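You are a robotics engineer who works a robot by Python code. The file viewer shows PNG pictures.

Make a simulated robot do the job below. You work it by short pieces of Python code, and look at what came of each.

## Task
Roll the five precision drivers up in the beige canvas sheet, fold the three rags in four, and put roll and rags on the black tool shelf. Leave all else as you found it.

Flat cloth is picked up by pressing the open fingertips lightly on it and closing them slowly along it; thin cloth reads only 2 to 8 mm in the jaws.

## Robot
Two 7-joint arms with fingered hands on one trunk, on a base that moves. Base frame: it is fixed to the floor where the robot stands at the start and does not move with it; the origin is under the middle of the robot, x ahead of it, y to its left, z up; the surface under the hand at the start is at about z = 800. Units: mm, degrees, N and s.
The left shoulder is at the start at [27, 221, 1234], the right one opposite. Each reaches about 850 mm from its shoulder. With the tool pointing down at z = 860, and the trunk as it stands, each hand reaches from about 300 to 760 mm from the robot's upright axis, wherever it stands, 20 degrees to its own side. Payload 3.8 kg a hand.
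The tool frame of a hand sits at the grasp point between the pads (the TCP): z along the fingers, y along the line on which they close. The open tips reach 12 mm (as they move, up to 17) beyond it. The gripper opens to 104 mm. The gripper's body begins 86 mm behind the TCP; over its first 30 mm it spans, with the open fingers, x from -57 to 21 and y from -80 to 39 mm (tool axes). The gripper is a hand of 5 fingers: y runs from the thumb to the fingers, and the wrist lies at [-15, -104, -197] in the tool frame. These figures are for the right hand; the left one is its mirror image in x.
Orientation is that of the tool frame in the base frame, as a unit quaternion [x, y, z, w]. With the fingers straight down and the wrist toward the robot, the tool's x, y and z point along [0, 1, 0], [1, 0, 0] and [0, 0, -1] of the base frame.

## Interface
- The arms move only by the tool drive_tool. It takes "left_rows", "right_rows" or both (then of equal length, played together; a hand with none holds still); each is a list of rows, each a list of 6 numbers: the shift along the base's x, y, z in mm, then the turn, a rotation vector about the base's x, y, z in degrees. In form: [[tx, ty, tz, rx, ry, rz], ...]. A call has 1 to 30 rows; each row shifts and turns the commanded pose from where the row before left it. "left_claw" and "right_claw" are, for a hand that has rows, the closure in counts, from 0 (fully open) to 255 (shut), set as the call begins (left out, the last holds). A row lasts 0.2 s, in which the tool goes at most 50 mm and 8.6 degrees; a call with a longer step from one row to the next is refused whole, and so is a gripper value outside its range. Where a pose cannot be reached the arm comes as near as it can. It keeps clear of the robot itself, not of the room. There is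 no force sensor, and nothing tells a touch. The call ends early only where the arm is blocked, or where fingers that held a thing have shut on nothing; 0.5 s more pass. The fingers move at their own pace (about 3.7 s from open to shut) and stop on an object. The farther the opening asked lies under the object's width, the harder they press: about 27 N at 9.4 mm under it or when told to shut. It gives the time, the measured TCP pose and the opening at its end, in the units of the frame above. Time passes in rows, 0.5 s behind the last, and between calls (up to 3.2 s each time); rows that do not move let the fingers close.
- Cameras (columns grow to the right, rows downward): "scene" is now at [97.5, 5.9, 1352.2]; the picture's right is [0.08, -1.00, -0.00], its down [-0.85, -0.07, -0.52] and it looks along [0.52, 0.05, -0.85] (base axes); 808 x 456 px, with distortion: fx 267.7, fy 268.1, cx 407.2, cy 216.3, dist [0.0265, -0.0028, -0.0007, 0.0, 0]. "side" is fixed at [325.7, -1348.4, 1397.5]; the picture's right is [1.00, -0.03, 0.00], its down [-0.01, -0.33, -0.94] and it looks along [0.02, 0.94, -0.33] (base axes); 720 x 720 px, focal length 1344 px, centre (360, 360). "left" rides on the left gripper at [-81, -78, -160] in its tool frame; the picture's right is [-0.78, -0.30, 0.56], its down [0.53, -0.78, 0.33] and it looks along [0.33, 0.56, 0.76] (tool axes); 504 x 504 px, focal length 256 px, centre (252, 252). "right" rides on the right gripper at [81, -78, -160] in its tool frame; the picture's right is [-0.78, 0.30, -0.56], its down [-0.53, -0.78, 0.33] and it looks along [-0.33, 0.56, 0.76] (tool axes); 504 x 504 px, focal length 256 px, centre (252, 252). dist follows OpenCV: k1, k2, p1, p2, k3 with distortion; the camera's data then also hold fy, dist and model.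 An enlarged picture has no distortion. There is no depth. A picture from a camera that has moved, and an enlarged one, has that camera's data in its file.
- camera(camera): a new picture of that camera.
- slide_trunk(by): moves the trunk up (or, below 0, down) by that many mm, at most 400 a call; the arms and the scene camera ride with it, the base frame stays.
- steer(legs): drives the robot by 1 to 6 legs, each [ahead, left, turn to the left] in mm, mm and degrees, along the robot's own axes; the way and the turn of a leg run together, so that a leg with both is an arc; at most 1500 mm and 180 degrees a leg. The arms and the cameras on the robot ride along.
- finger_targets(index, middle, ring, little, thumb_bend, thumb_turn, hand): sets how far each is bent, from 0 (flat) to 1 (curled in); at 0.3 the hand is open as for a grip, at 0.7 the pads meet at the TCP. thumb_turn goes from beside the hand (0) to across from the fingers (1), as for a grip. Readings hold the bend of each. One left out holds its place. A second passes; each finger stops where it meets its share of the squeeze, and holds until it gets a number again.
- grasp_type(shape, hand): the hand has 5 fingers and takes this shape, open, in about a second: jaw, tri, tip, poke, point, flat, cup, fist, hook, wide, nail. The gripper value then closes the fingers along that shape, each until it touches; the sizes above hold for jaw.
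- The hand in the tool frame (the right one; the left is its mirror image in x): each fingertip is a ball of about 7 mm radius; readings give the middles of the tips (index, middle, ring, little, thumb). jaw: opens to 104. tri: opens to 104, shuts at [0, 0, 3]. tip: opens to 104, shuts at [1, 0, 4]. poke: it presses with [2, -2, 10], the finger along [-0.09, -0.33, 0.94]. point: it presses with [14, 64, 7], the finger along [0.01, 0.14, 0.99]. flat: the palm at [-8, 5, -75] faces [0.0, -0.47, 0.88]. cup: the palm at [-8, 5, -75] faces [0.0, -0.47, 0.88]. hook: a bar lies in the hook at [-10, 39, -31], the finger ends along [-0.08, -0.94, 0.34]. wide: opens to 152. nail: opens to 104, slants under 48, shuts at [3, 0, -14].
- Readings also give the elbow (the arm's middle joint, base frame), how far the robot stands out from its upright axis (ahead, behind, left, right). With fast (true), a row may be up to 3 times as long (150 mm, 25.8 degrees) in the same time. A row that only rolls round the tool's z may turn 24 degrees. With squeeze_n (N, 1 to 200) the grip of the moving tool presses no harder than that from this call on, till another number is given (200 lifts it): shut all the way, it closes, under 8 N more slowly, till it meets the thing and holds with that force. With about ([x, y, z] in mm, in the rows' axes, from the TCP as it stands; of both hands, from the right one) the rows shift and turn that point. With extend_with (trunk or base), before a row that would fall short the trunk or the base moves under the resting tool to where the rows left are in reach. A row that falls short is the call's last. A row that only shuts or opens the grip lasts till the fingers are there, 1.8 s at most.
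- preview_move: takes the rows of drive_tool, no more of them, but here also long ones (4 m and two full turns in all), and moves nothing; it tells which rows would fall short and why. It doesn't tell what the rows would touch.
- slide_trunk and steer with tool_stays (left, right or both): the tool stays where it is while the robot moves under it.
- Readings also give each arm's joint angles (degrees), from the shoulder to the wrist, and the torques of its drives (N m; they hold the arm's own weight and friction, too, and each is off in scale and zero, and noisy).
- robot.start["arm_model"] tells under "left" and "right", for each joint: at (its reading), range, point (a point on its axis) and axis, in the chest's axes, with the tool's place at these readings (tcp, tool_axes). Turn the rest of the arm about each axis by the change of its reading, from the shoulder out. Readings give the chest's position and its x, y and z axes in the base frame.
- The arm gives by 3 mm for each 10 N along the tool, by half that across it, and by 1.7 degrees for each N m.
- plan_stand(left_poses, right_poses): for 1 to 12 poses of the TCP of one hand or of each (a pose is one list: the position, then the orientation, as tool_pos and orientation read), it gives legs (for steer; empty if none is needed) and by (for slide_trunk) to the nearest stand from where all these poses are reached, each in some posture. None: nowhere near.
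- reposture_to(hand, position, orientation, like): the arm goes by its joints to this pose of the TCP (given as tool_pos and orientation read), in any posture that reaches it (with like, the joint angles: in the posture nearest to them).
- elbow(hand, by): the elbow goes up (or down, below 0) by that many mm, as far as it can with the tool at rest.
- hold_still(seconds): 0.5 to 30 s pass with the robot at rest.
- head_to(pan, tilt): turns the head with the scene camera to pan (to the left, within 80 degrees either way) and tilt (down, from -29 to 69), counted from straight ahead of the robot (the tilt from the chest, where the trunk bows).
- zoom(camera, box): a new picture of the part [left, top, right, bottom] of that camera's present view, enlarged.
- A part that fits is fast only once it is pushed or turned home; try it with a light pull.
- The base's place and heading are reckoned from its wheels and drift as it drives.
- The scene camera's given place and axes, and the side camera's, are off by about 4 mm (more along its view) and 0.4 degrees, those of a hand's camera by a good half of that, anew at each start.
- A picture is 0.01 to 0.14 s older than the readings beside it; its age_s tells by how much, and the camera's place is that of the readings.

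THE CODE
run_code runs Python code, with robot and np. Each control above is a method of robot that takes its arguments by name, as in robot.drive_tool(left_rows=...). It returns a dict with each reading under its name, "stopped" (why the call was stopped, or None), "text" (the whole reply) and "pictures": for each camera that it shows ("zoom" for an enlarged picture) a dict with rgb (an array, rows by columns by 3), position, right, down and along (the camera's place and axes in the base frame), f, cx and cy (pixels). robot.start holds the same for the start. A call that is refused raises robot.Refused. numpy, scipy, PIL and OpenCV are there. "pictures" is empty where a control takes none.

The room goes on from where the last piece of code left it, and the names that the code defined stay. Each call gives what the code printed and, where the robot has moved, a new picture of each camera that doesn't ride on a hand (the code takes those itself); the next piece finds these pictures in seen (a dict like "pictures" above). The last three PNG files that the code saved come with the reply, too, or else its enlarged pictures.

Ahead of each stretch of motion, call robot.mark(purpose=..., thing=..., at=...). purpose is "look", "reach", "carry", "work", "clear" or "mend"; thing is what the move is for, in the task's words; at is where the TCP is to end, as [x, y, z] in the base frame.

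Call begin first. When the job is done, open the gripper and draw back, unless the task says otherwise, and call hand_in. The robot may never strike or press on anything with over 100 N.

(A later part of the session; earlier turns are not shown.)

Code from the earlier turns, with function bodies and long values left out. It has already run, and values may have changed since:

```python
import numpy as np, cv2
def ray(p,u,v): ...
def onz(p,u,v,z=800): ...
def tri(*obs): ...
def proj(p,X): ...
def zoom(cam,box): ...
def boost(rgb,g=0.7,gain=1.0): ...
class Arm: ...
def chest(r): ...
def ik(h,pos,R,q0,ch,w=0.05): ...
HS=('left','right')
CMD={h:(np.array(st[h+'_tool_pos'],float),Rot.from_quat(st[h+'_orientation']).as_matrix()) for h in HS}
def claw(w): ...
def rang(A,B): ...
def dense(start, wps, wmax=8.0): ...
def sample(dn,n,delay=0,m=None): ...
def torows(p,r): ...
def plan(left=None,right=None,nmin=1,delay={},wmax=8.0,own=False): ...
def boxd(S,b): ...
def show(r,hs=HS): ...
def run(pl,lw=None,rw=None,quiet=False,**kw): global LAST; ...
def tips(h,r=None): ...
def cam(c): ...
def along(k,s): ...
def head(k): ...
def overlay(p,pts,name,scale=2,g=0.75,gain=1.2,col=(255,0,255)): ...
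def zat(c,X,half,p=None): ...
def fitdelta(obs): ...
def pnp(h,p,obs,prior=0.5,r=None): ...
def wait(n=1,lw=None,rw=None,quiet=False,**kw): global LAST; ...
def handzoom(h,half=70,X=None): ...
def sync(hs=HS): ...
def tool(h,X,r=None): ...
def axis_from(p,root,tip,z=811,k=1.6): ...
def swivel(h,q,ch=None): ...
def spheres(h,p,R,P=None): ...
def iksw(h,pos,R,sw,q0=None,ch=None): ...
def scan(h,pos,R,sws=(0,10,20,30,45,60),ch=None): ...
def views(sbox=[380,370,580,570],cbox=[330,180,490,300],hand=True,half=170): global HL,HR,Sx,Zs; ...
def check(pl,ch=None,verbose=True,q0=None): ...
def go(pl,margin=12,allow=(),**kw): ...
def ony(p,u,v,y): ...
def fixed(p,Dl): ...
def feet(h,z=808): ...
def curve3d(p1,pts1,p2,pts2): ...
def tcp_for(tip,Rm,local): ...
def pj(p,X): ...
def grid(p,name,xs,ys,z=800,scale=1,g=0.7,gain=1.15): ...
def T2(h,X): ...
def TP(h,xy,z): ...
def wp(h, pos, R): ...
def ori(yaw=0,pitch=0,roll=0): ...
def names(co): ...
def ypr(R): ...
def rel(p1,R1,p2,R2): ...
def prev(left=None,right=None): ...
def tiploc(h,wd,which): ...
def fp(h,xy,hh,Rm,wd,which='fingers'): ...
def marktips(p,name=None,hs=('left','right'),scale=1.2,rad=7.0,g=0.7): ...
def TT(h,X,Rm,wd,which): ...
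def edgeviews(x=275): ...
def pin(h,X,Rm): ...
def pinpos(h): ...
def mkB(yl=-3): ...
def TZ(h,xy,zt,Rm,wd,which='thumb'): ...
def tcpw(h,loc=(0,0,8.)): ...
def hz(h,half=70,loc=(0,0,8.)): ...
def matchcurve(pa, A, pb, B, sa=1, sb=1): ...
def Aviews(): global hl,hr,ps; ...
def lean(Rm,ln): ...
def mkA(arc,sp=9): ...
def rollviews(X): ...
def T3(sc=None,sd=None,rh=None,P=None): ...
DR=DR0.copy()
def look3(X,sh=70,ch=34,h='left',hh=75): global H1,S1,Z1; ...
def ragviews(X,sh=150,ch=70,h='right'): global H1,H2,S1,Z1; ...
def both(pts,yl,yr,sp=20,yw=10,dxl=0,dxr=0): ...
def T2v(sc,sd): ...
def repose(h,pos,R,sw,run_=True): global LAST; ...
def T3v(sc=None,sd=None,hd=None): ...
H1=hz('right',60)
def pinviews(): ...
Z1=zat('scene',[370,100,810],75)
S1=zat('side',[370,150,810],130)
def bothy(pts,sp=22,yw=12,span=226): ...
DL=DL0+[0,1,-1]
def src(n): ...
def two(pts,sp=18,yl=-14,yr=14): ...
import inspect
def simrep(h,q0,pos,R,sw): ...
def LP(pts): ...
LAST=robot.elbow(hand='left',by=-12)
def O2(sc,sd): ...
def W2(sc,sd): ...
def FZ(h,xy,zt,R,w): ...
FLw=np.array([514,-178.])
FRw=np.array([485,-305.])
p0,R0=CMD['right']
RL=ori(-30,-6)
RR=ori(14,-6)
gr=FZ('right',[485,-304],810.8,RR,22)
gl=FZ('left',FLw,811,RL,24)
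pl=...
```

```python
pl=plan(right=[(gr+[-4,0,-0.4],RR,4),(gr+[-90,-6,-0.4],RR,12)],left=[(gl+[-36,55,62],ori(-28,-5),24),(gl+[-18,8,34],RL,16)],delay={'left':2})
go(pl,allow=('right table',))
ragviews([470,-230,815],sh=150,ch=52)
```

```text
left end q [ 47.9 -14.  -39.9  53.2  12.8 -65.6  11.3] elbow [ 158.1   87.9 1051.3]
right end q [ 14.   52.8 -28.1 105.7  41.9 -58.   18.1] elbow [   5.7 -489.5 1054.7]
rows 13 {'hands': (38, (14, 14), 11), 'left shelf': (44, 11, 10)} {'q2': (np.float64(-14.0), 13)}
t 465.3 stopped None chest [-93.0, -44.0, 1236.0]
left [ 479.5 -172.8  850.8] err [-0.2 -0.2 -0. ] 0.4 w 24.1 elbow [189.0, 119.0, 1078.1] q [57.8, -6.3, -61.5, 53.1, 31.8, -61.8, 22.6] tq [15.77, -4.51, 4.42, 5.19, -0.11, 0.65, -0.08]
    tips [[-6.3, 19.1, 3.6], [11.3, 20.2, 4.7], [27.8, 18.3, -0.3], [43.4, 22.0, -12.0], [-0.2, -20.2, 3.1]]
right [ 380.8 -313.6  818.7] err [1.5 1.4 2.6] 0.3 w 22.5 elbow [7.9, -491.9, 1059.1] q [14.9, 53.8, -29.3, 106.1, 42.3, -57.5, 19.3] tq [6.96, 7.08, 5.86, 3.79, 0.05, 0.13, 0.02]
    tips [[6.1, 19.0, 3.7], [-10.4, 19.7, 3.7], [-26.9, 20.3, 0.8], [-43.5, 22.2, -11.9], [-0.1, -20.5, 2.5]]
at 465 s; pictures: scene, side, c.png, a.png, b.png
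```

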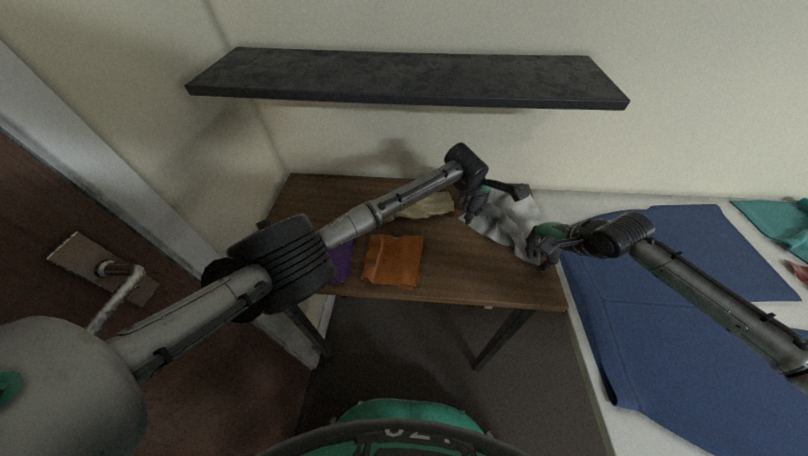

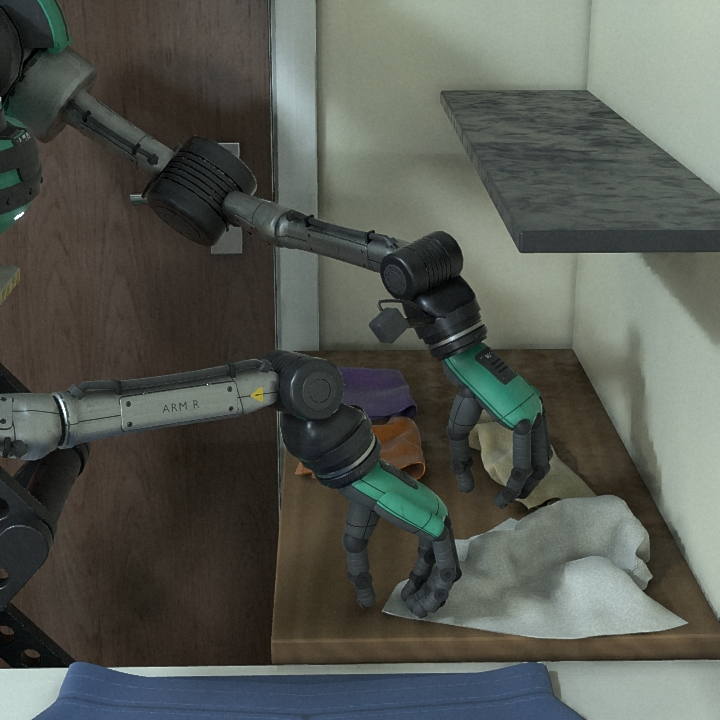

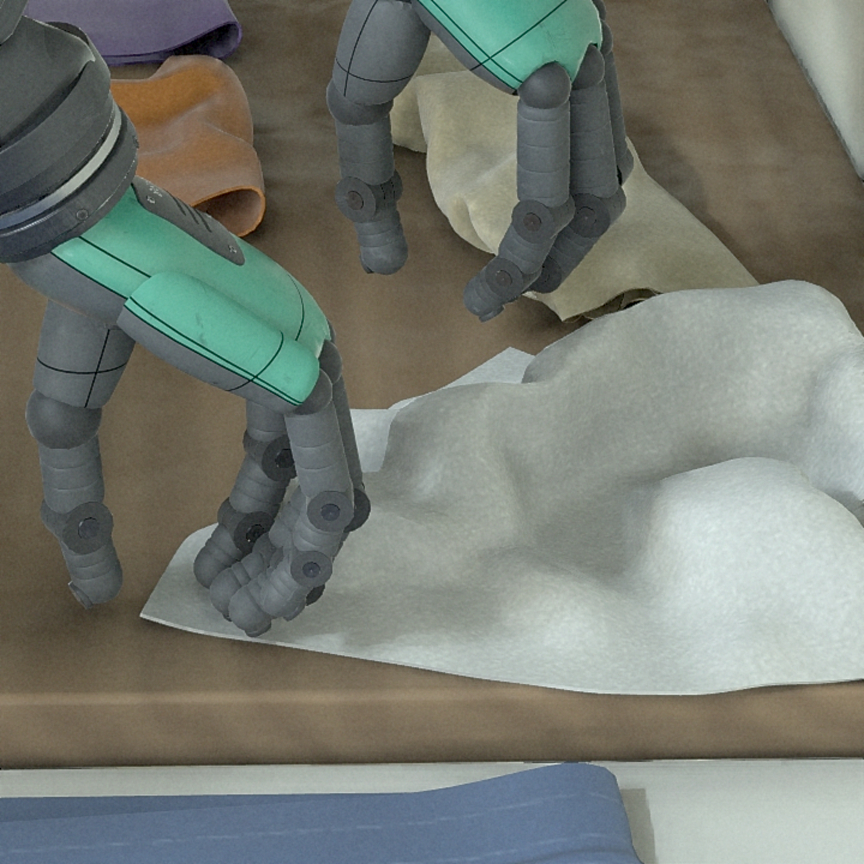

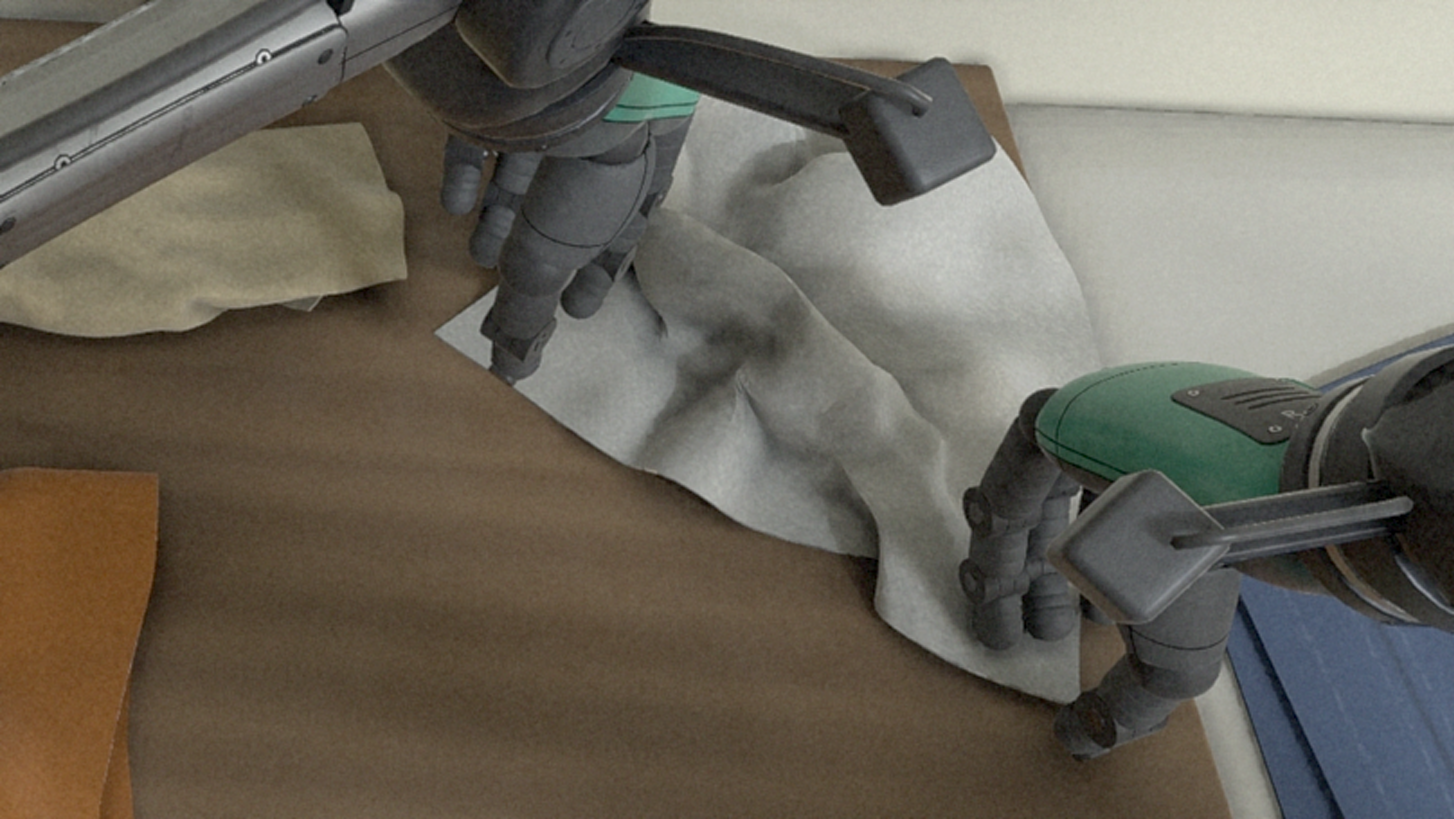

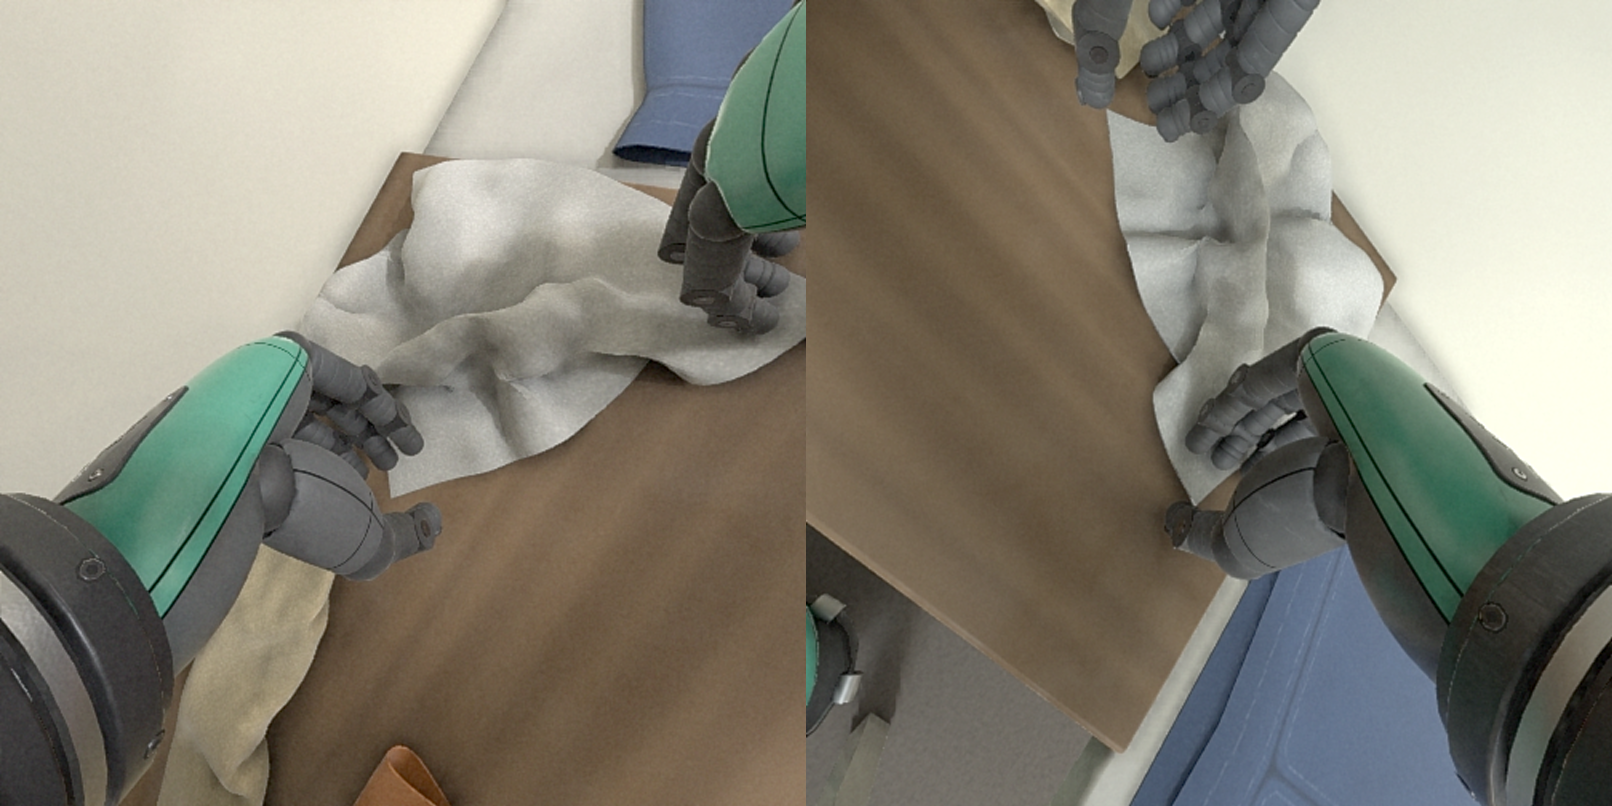

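```python
NL=tri((Z1,435/1.8,332/1.8),(S1,510/1.2,347/1.2),(H1,392/1.6,497/1.6),(H2,(1107-806)/1.6,109/1.6));print(NL)
print(tri((Z1,435/1.8,332/1.8),(S1,510/1.2,347/1.2)),onz(H1,392/1.6,497/1.6,800))
print('near edge',onz(Z1,560/1.8,425/1.8,800),'left edge',onz(Z1,497/1.8,288/1.8,803),onz(H2,(1155-806)/1.6,127/1.6,803))
print('NR',T2v((1078,703),(141,616)),tips('right')+DR)
print('swivel',swivel('left',np.array(LAST['left_joint angles'])))
print(tips('left')+DL)
```

```text
(array([ 508.7, -136.4,  800.3]), [0.2, 1.4, 1.0, 1.6])
(array([ 508.7, -136.9,  799.6]), [0.6, 0.6]) [ 508.3 -135.5  800. ]
near edge [ 471.2 -176.7  800. ] left edge [ 528.5 -158.8  803. ] [ 530.9 -157.4  803. ]
NR (array([ 372.9, -322.3,  803. ]), [1.1, 1.1]) [[ 394.8 -300.2  807.6]
 [ 399.4 -316.1  807.5]
 [ 404.3 -331.9  810.2]
 [ 411.3 -347.3  822.6]
 [ 358.3 -315.6  812.8]]
swivel (np.float64(45.8), 581, array([ 188.9,  118.8, 1077.9]))
[[ 490.9 -177.6  840.1]
 [ 500.6 -162.8  838.9]
 [ 507.7 -147.9  844.1]
 [ 519.8 -136.9  855.4]
 [ 460.2 -152.7  844.9]]
at 465 s; pictures: none, as the robot has not moved
```

```python
robot.mark(purpose='reach',thing='white rag: near left corner',at=[493,-158,812])
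RL=ori(-36,-6)
gl=FZ('left',[507,-167],810.5,RL,24)
pl=plan(left=[(gl+[0,0,12],RL,12),(gl+[0,0,4],RL,6),(gl,RL,3)])
go(pl,allow=('left table',))
look3([505,-160,805],sh=50,ch=24,h='left',hh=80)
```

```text
left end q [ 58.1  -9.2 -60.8  41.6  36.9 -53.1  10.2] elbow [ 187.1  104.5 1081.2]
rows 6 {'hands': (42, (14, 14), 0)} {'q2': (np.float64(-9.2), 6)}
t 466.7 stopped None chest [-94.1, -43.7, 1237.4]
left [ 491.3 -168.6  818.4] err [-0.3 -0.8  2.1] 0.4 w 24.1 elbow [196.1, 111.8, 1095.0] q [62.2, -7.3, -71.6, 41.6, 45.9, -50.0, 14.2] tq [13.82, -3.08, 3.22, 3.12, -0.01, 0.31, -0.07]
    tips [[-5.9, 17.3, 4.6], [10.9, 18.6, 3.9], [27.8, 18.3, -0.3], [43.4, 22.0, -12.0], [-0.2, -20.2, 3.1]]
at 467 s; pictures: scene, side, c.png, a.png, b.png
```

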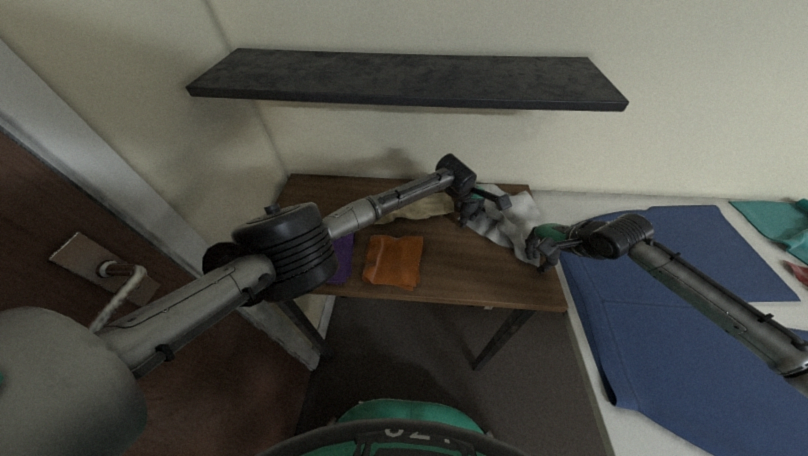

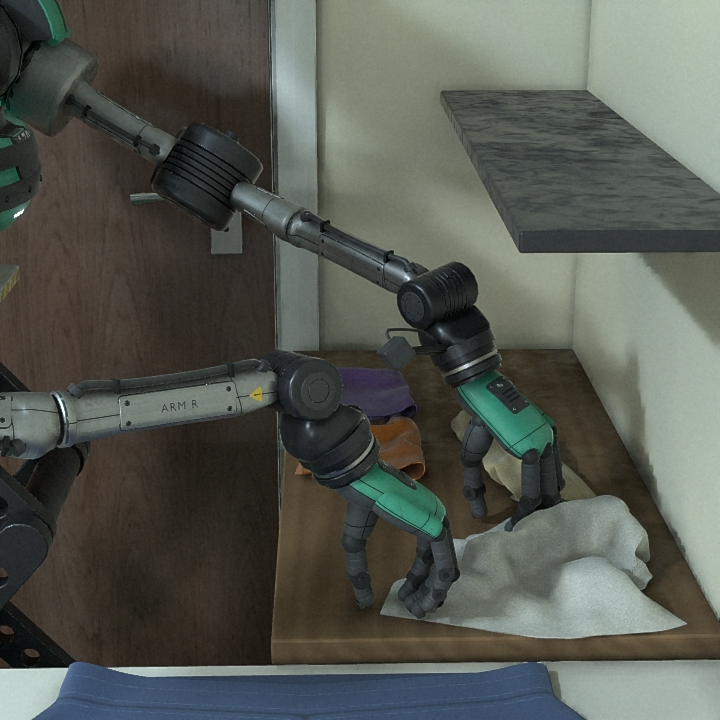

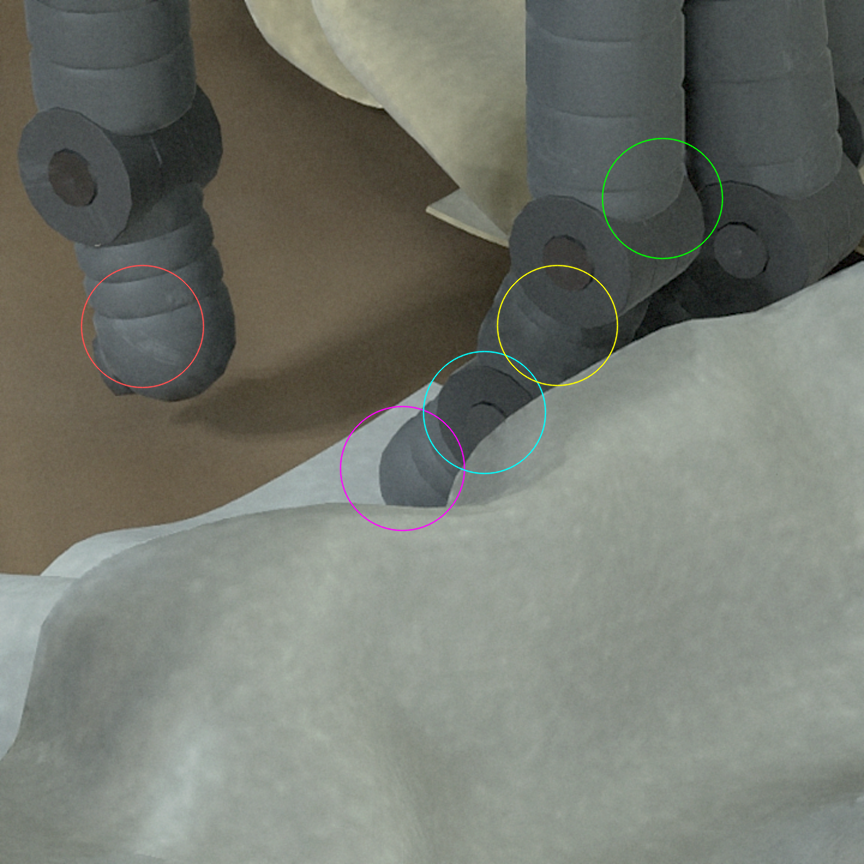

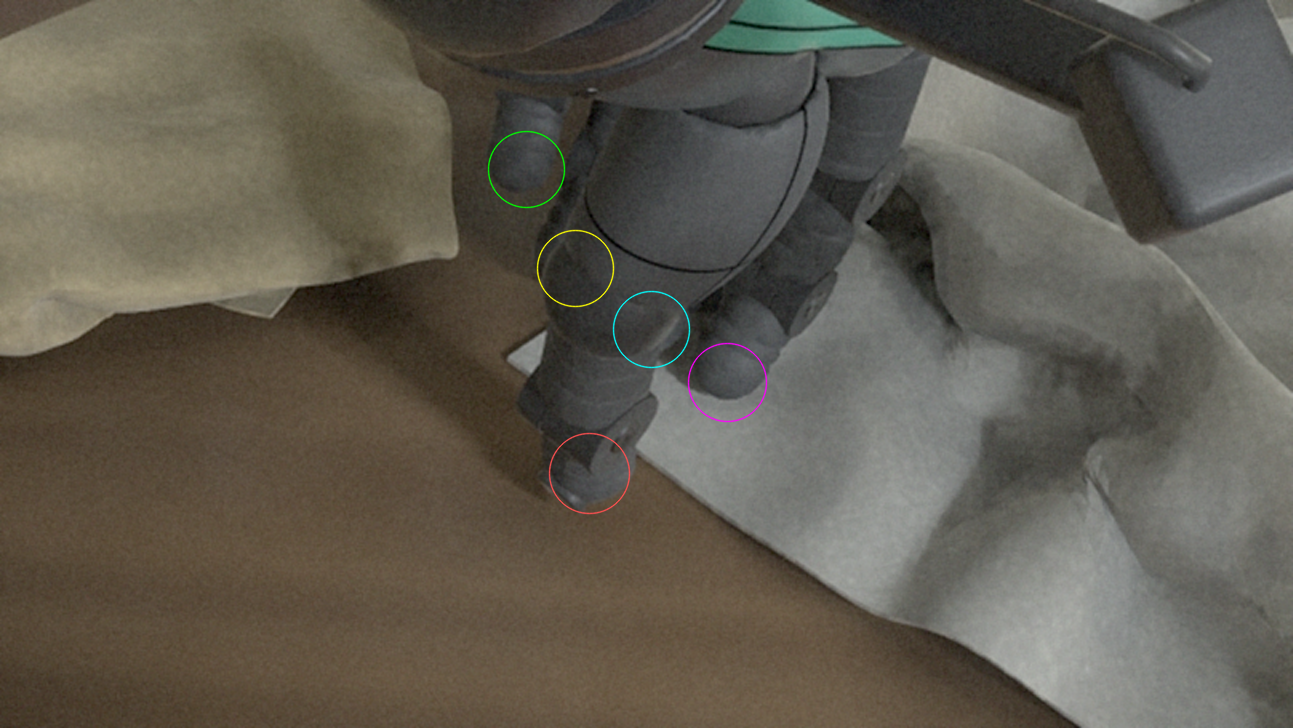

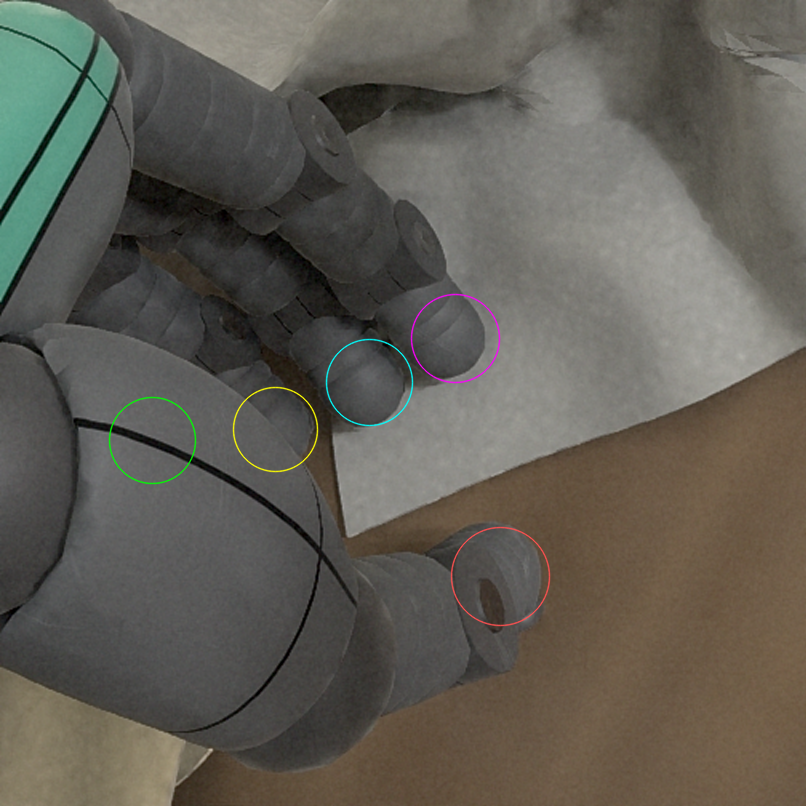

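```python
robot.mark(purpose='work',thing='white rag: draw the near corners to the table edge',at=[400,-130,812])
def FS(h,pts,w): return [(FZ(h,xy,zt,ori(y,p),w),ori(y,p),s) for xy,zt,y,p,s in pts]
pl=plan(left=FS('left',[((503,-166),810.2,-36,-6,4),((410,-140),810.5,-24,-6,11)],24),right=FS('right',[((391,-310),810.4,14,-6,4),((312,-314),810.4,22,-6,11)],22))
r=check(pl)
sv=dict(CMD)
for h in HS: CMD[h]=(pl[h][0][-1],pl[h][1][-1].as_matrix())
pl2=plan(left=FS('left',[((308,-100),811,-10,-6,11)],24));check(pl2,q0=r['_q'])
CMD.update(sv)
```

```text
left end q [ 52.5   9.1 -75.6  80.4  27.  -66.6  47.5] elbow [ 172.5  194.8 1049.4]
right end q [ -2.4  70.2 -24.7 119.3  45.9 -45.6  20.7] elbow [ -39.2 -535.5 1122.9]
rows 11 {'hands': (49, (14, 14), 2)} {'q2': (np.float64(-7.8), 0)}
left end q [ 42.8  18.1 -78.6 105.   13.2 -84.   70.1] elbow [ 132.9  240.  1017.8]
rows 11 {'hands': (29, (14, 14), 10), 'left lever': (34, 16, 11)} {'q2': (np.float64(9.1), 0)}
at 467 s; pictures: none, as the robot has not moved
```

```python
go(pl,allow=('left table','right table'))
ragviews([420,-230,815],sh=150,ch=60)
```

```text
left end q [ 52.5   9.1 -75.6  80.4  27.  -66.6  47.5] elbow [ 172.5  194.8 1049.4]
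right end q [ -2.4  70.2 -24.7 119.3  45.9 -45.6  20.7] elbow [ -39.2 -535.5 1122.9]
rows 11 {'hands': (49, (14, 14), 2)} {'q2': (np.float64(-7.8), 0)}
t 469.4 stopped None chest [-93.6, -44.1, 1237.0]
left [ 393.  -145.8  818.2] err [-0.  -1.3  1.9] 0.3 w 24.3 elbow [184.0, 199.0, 1062.9] q [56.4, 10.0, -80.3, 81.0, 29.9, -65.2, 51.1] tq [11.69, -2.02, 4.59, 3.03, 0.07, -0.19, -0.13]
    tips [[-6.6, 18.4, 4.3], [10.8, 19.9, 4.1], [27.8, 18.3, -0.3], [43.4, 22.0, -12.0], [-0.2, -20.2, 3.1]]
right [ 297.3 -320.1  818.3] err [0.5 1.4 2.2] 0.6 w 22.2 elbow [-39.1, -535.9, 1121.9] q [-2.5, 70.2, -24.2, 119.9, 45.4, -46.3, 21.7] tq [6.3, 7.78, 6.31, 2.96, 0.07, 0.48, -0.03]
    tips [[6.6, 18.8, 4.9], [-10.4, 19.7, 3.7], [-26.9, 20.3, 0.8], [-43.5, 22.2, -11.9], [-0.1, -20.5, 2.5]]
at 469 s; pictures: scene, side, c.png, a.png, b.png
```

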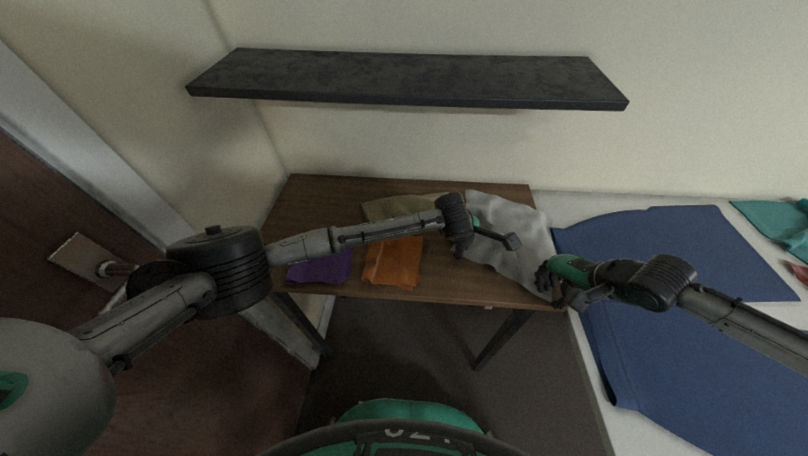

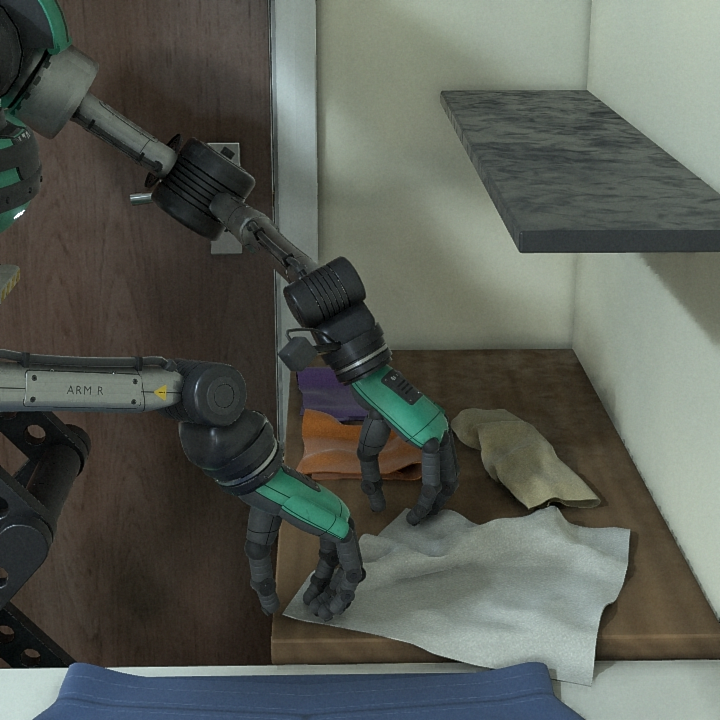

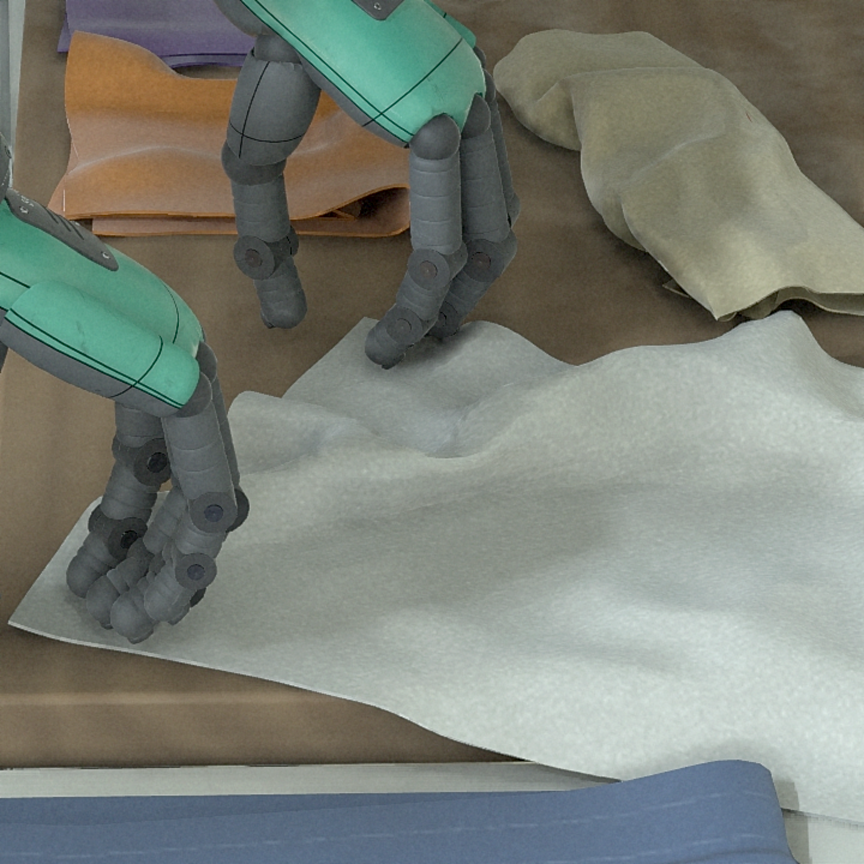

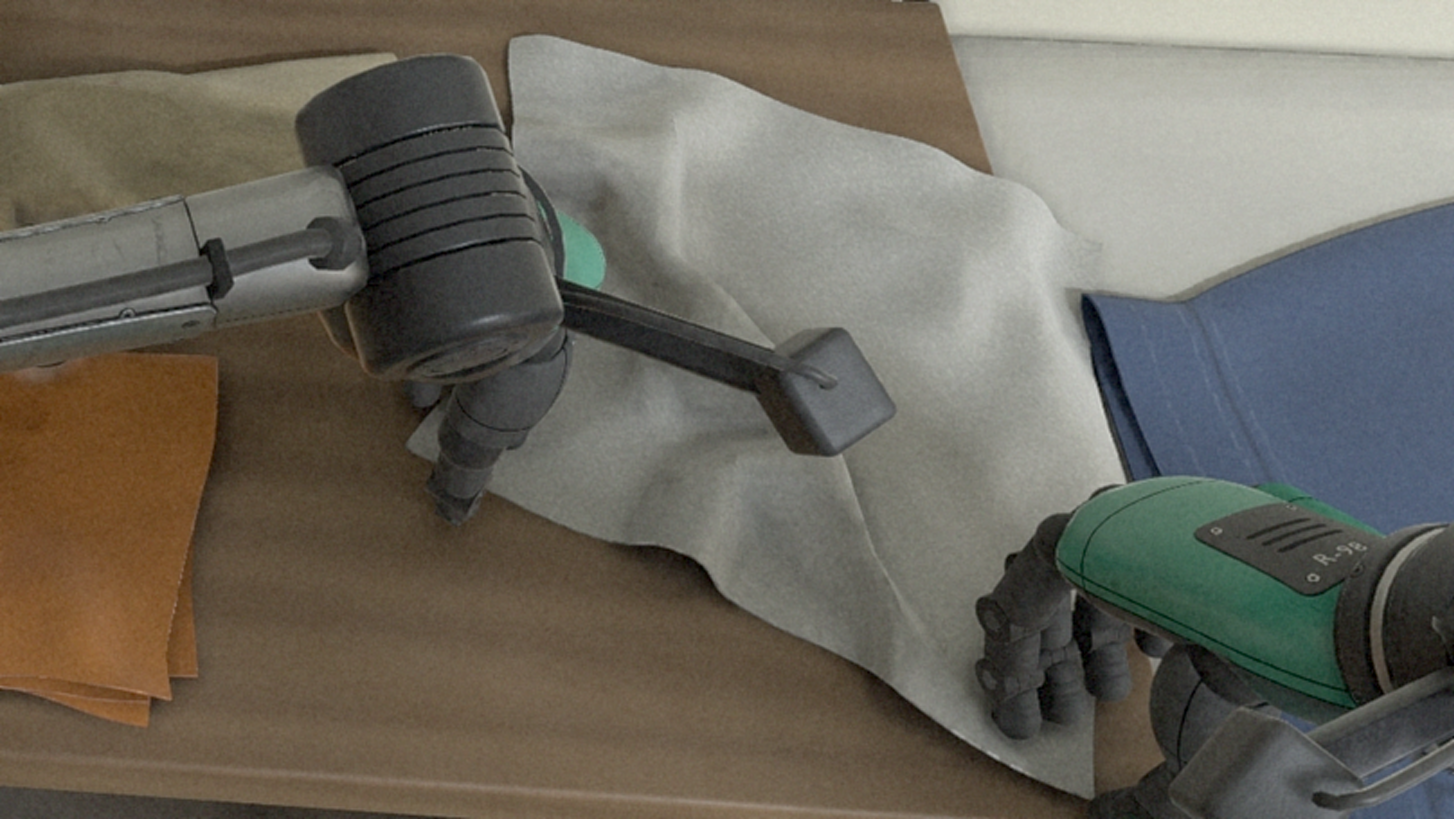

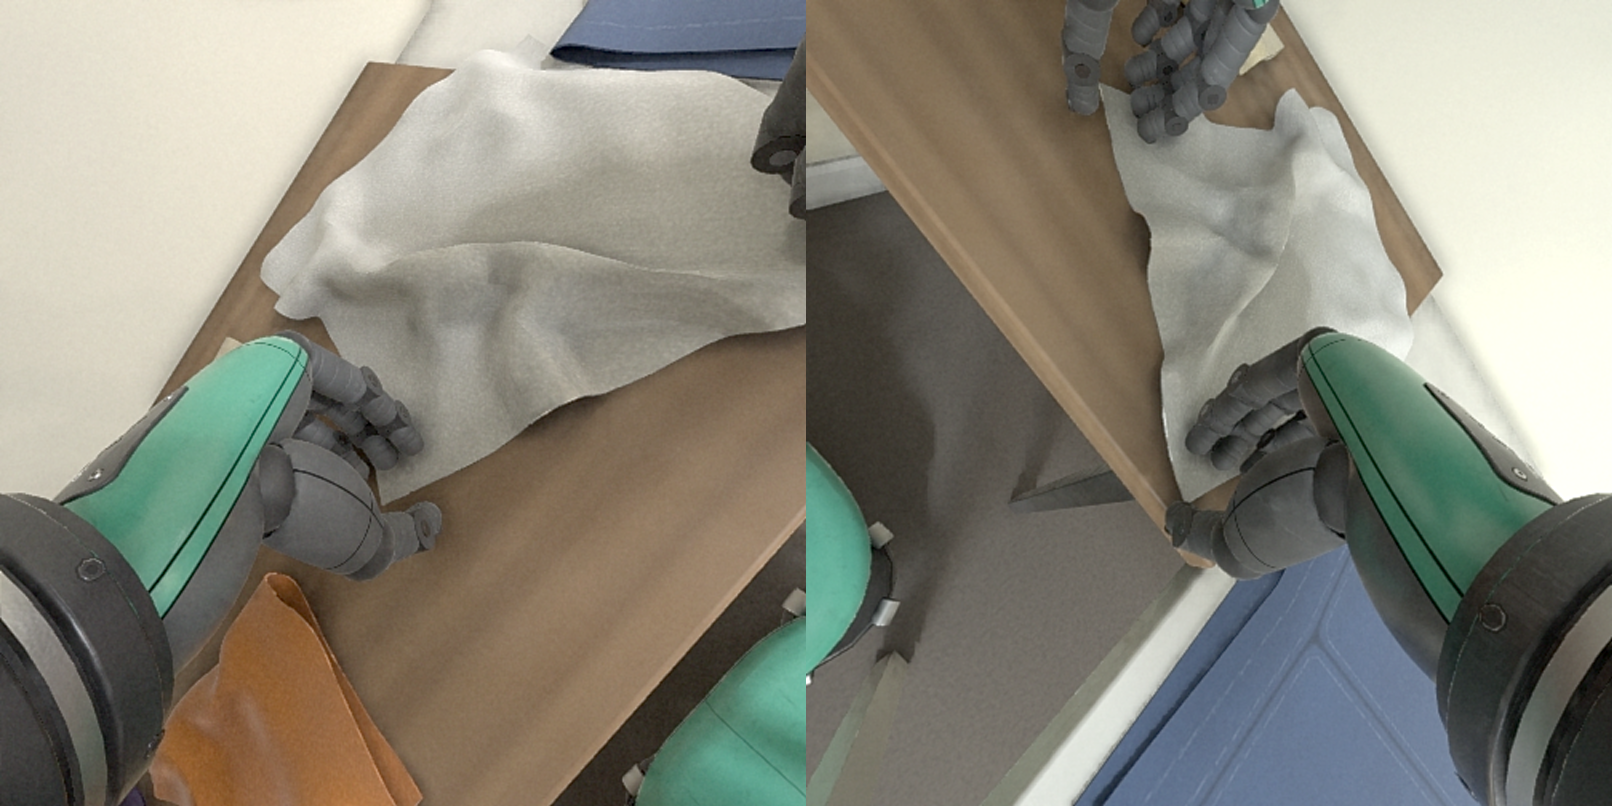

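```python
LAST=robot.elbow(hand='left',by=-48);print(LAST['left_elbow'],LAST['left_joint angles'],LAST['left_tool_pos'],LAST['stopped'])
pl=plan(left=FS('left',[((404,-138),810.5,-24,-6,5),((312,-100),811,-10,-6,11)],24))
go(pl,allow=('left table','right table'))
ragviews([380,-220,815],sh=150,ch=64)
```

```text
[143.1, 177.9, 1016.2] [42.7, 5.5, -63.1, 81.2, 17.9, -70.5, 38.7] [392.9, -146.0, 818.7] None
left end q [ 30.4  14.  -66.  104.6   4.3 -85.6  58.2] elbow [ 88.6 221.3 981.6]
rows 12 {'hands': (29, (14, 14), 11)} {'q2': (np.float64(5.5), 0)}
t 473.4 stopped None chest [-93.7, -44.2, 1236.4]
left [ 294.1 -111.   819.3] err [-0.2 -1.9  2.5] 0.5 w 24.4 elbow [86.9, 220.0, 979.9] q [29.7, 13.7, -65.4, 104.9, 3.7, -85.6, 57.4] tq [6.91, -1.53, 2.7, 4.79, -0.09, -0.31, -0.12]
    tips [[-6.6, 18.4, 4.3], [11.0, 19.1, 2.8], [27.8, 18.3, -0.3], [43.4, 22.0, -12.0], [-0.2, -20.2, 3.1]]
at 474 s; pictures: scene, side, c.png, a.png, b.png
```

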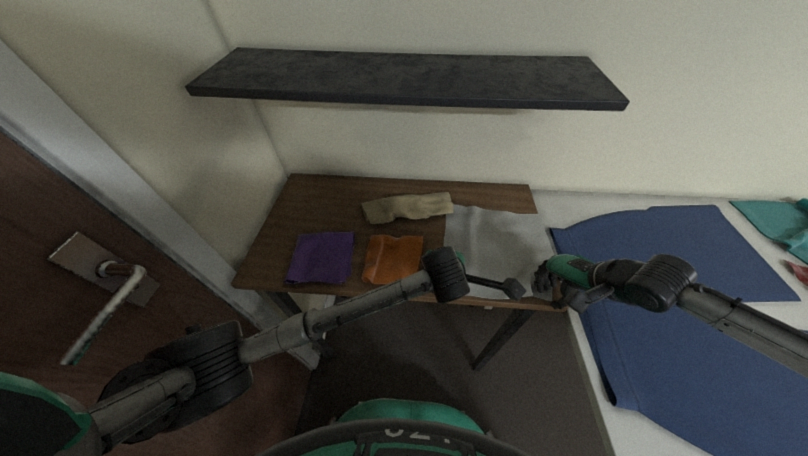

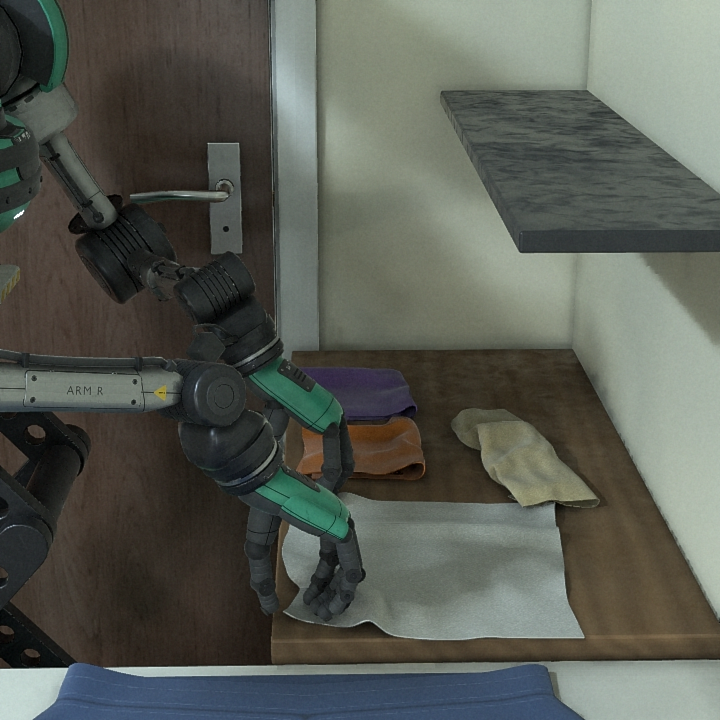

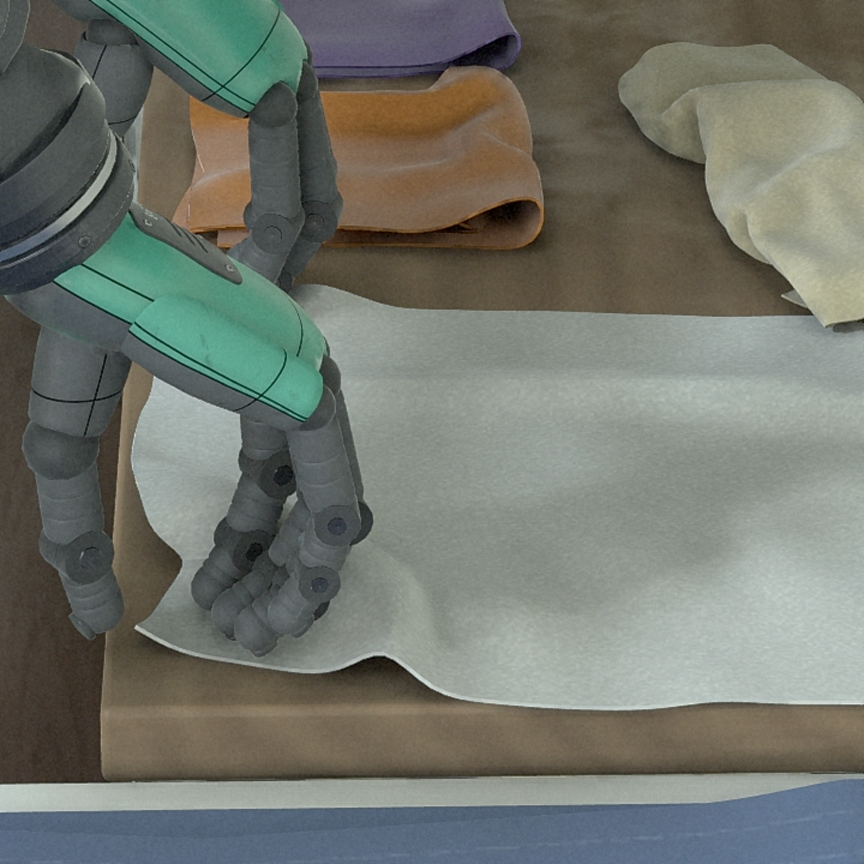

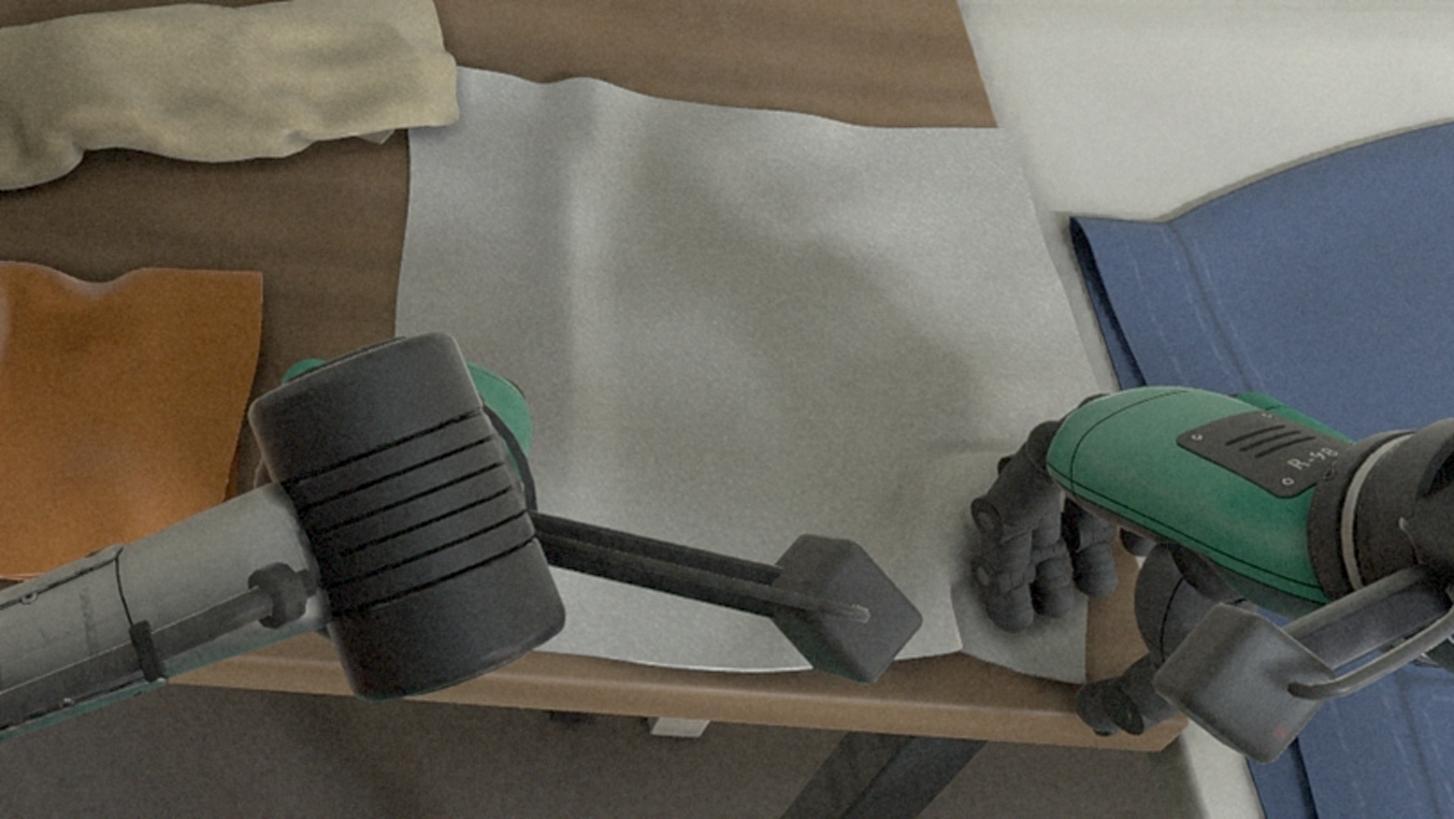

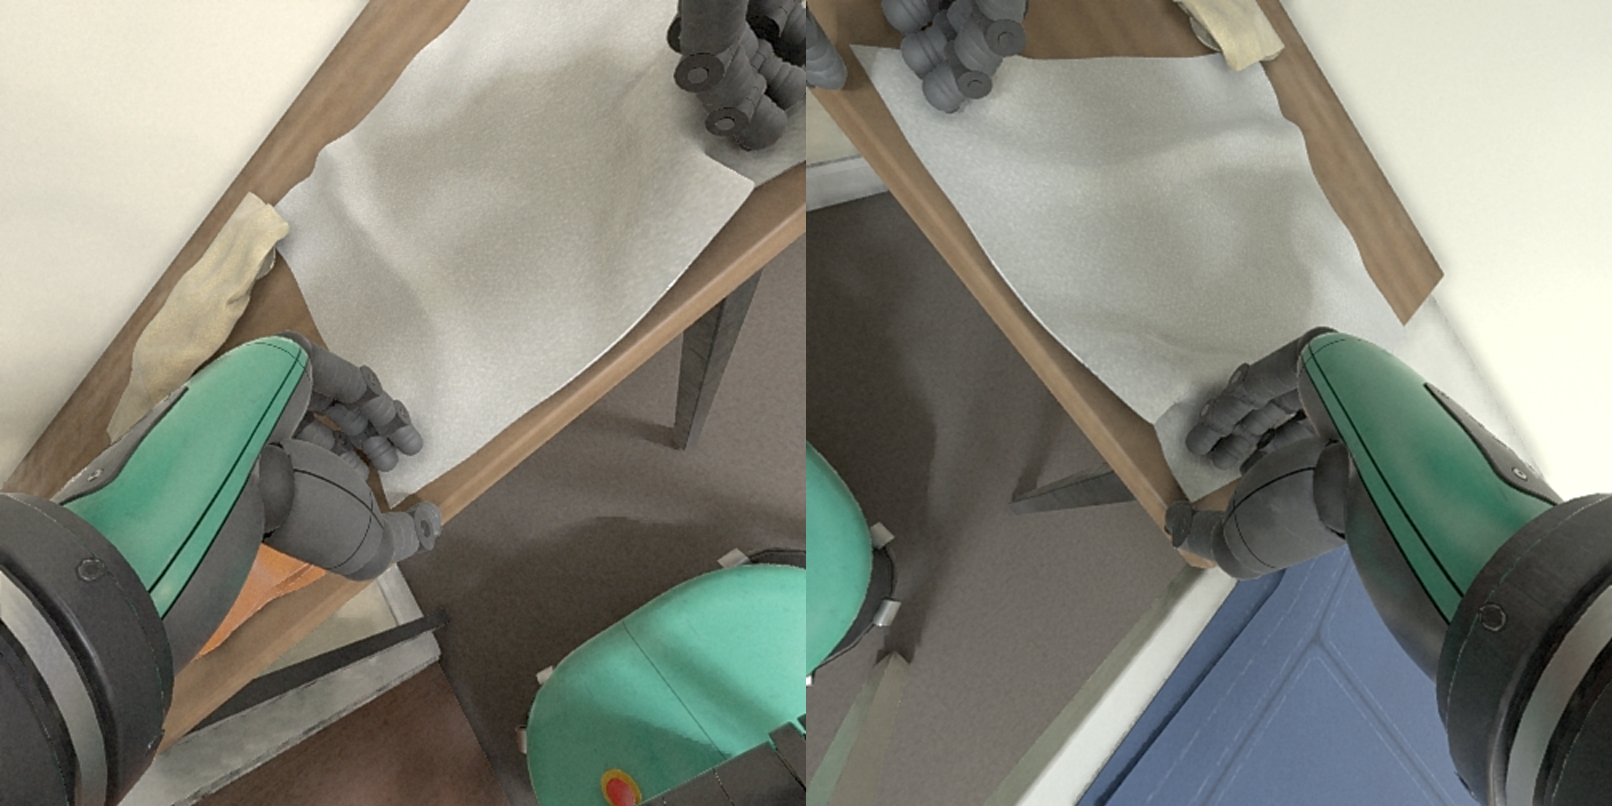

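```python
robot.mark(purpose='work',thing='white rag: take the near corners',at=[268,-205,803])
pl=plan(left=FS('left',[((300,-96),811.3,-10,2,5),((292,-95),811.6,-10,16,4),((284,-94),811.6,-10,30,4)],24),
        right=FS('right',[((299,-316),810.8,26,2,5),((291,-316),811.2,28,16,4),((284,-316),811.2,28,30,4)],22),nmin=9)
go(pl,allow=('left table','right table'))
pinviews()
marktips(zat('scene',[300,-205,805],50),'a.png',scale=1.6)
```

```text
left end q [ 20.   23.6 -83.  108.5 -47.5 -72.7  85.6] elbow [ 29.7 266.5 967.5]
right end q [-44.5  59.6   1.3 114.5  20.3   9.3  22. ] elbow [-144.2 -517.3 1113.5]
rows 9 {'hands': (30, (14, 14), 0), 'left lever': (20, 16, 8)} {'q2': (np.float64(13.7), 0)}
t 475.9 stopped None chest [-93.6, -44.2, 1236.7]
left [ 266.  -103.9  807. ] err [-0.5 -0.7  1.9] 0.2 w 23.4 elbow [31.0, 266.0, 967.9] q [20.1, 23.5, -83.3, 108.7, -47.7, -72.9, 85.6] tq [3.34, -0.34, 1.31, 4.75, -0.07, -0.06, -0.05]
    tips [[-6.6, 18.4, 4.3], [11.6, 20.9, 4.8], [27.8, 18.3, -0.3], [43.4, 22.0, -12.0], [-0.2, -20.2, 3.1]]
right [ 269.6 -324.   805.8] err [0.2 1.2 0.6] 0.3 w 24.0 elbow [-150.1, -512.0, 1108.0] q [-44.4, 57.5, 2.2, 114.7, 8.3, 8.5, 33.1] tq [1.97, 5.86, 6.42, 4.74, 0.29, 0.76, 0.07]
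    tips [[6.1, 18.1, 2.6], [-10.4, 19.7, 3.7], [-26.9, 20.3, 0.8], [-43.5, 22.2, -11.9], [-0.1, -20.5, 2.5]]
at 476 s; pictures: scene, side, b.png, a.png
```

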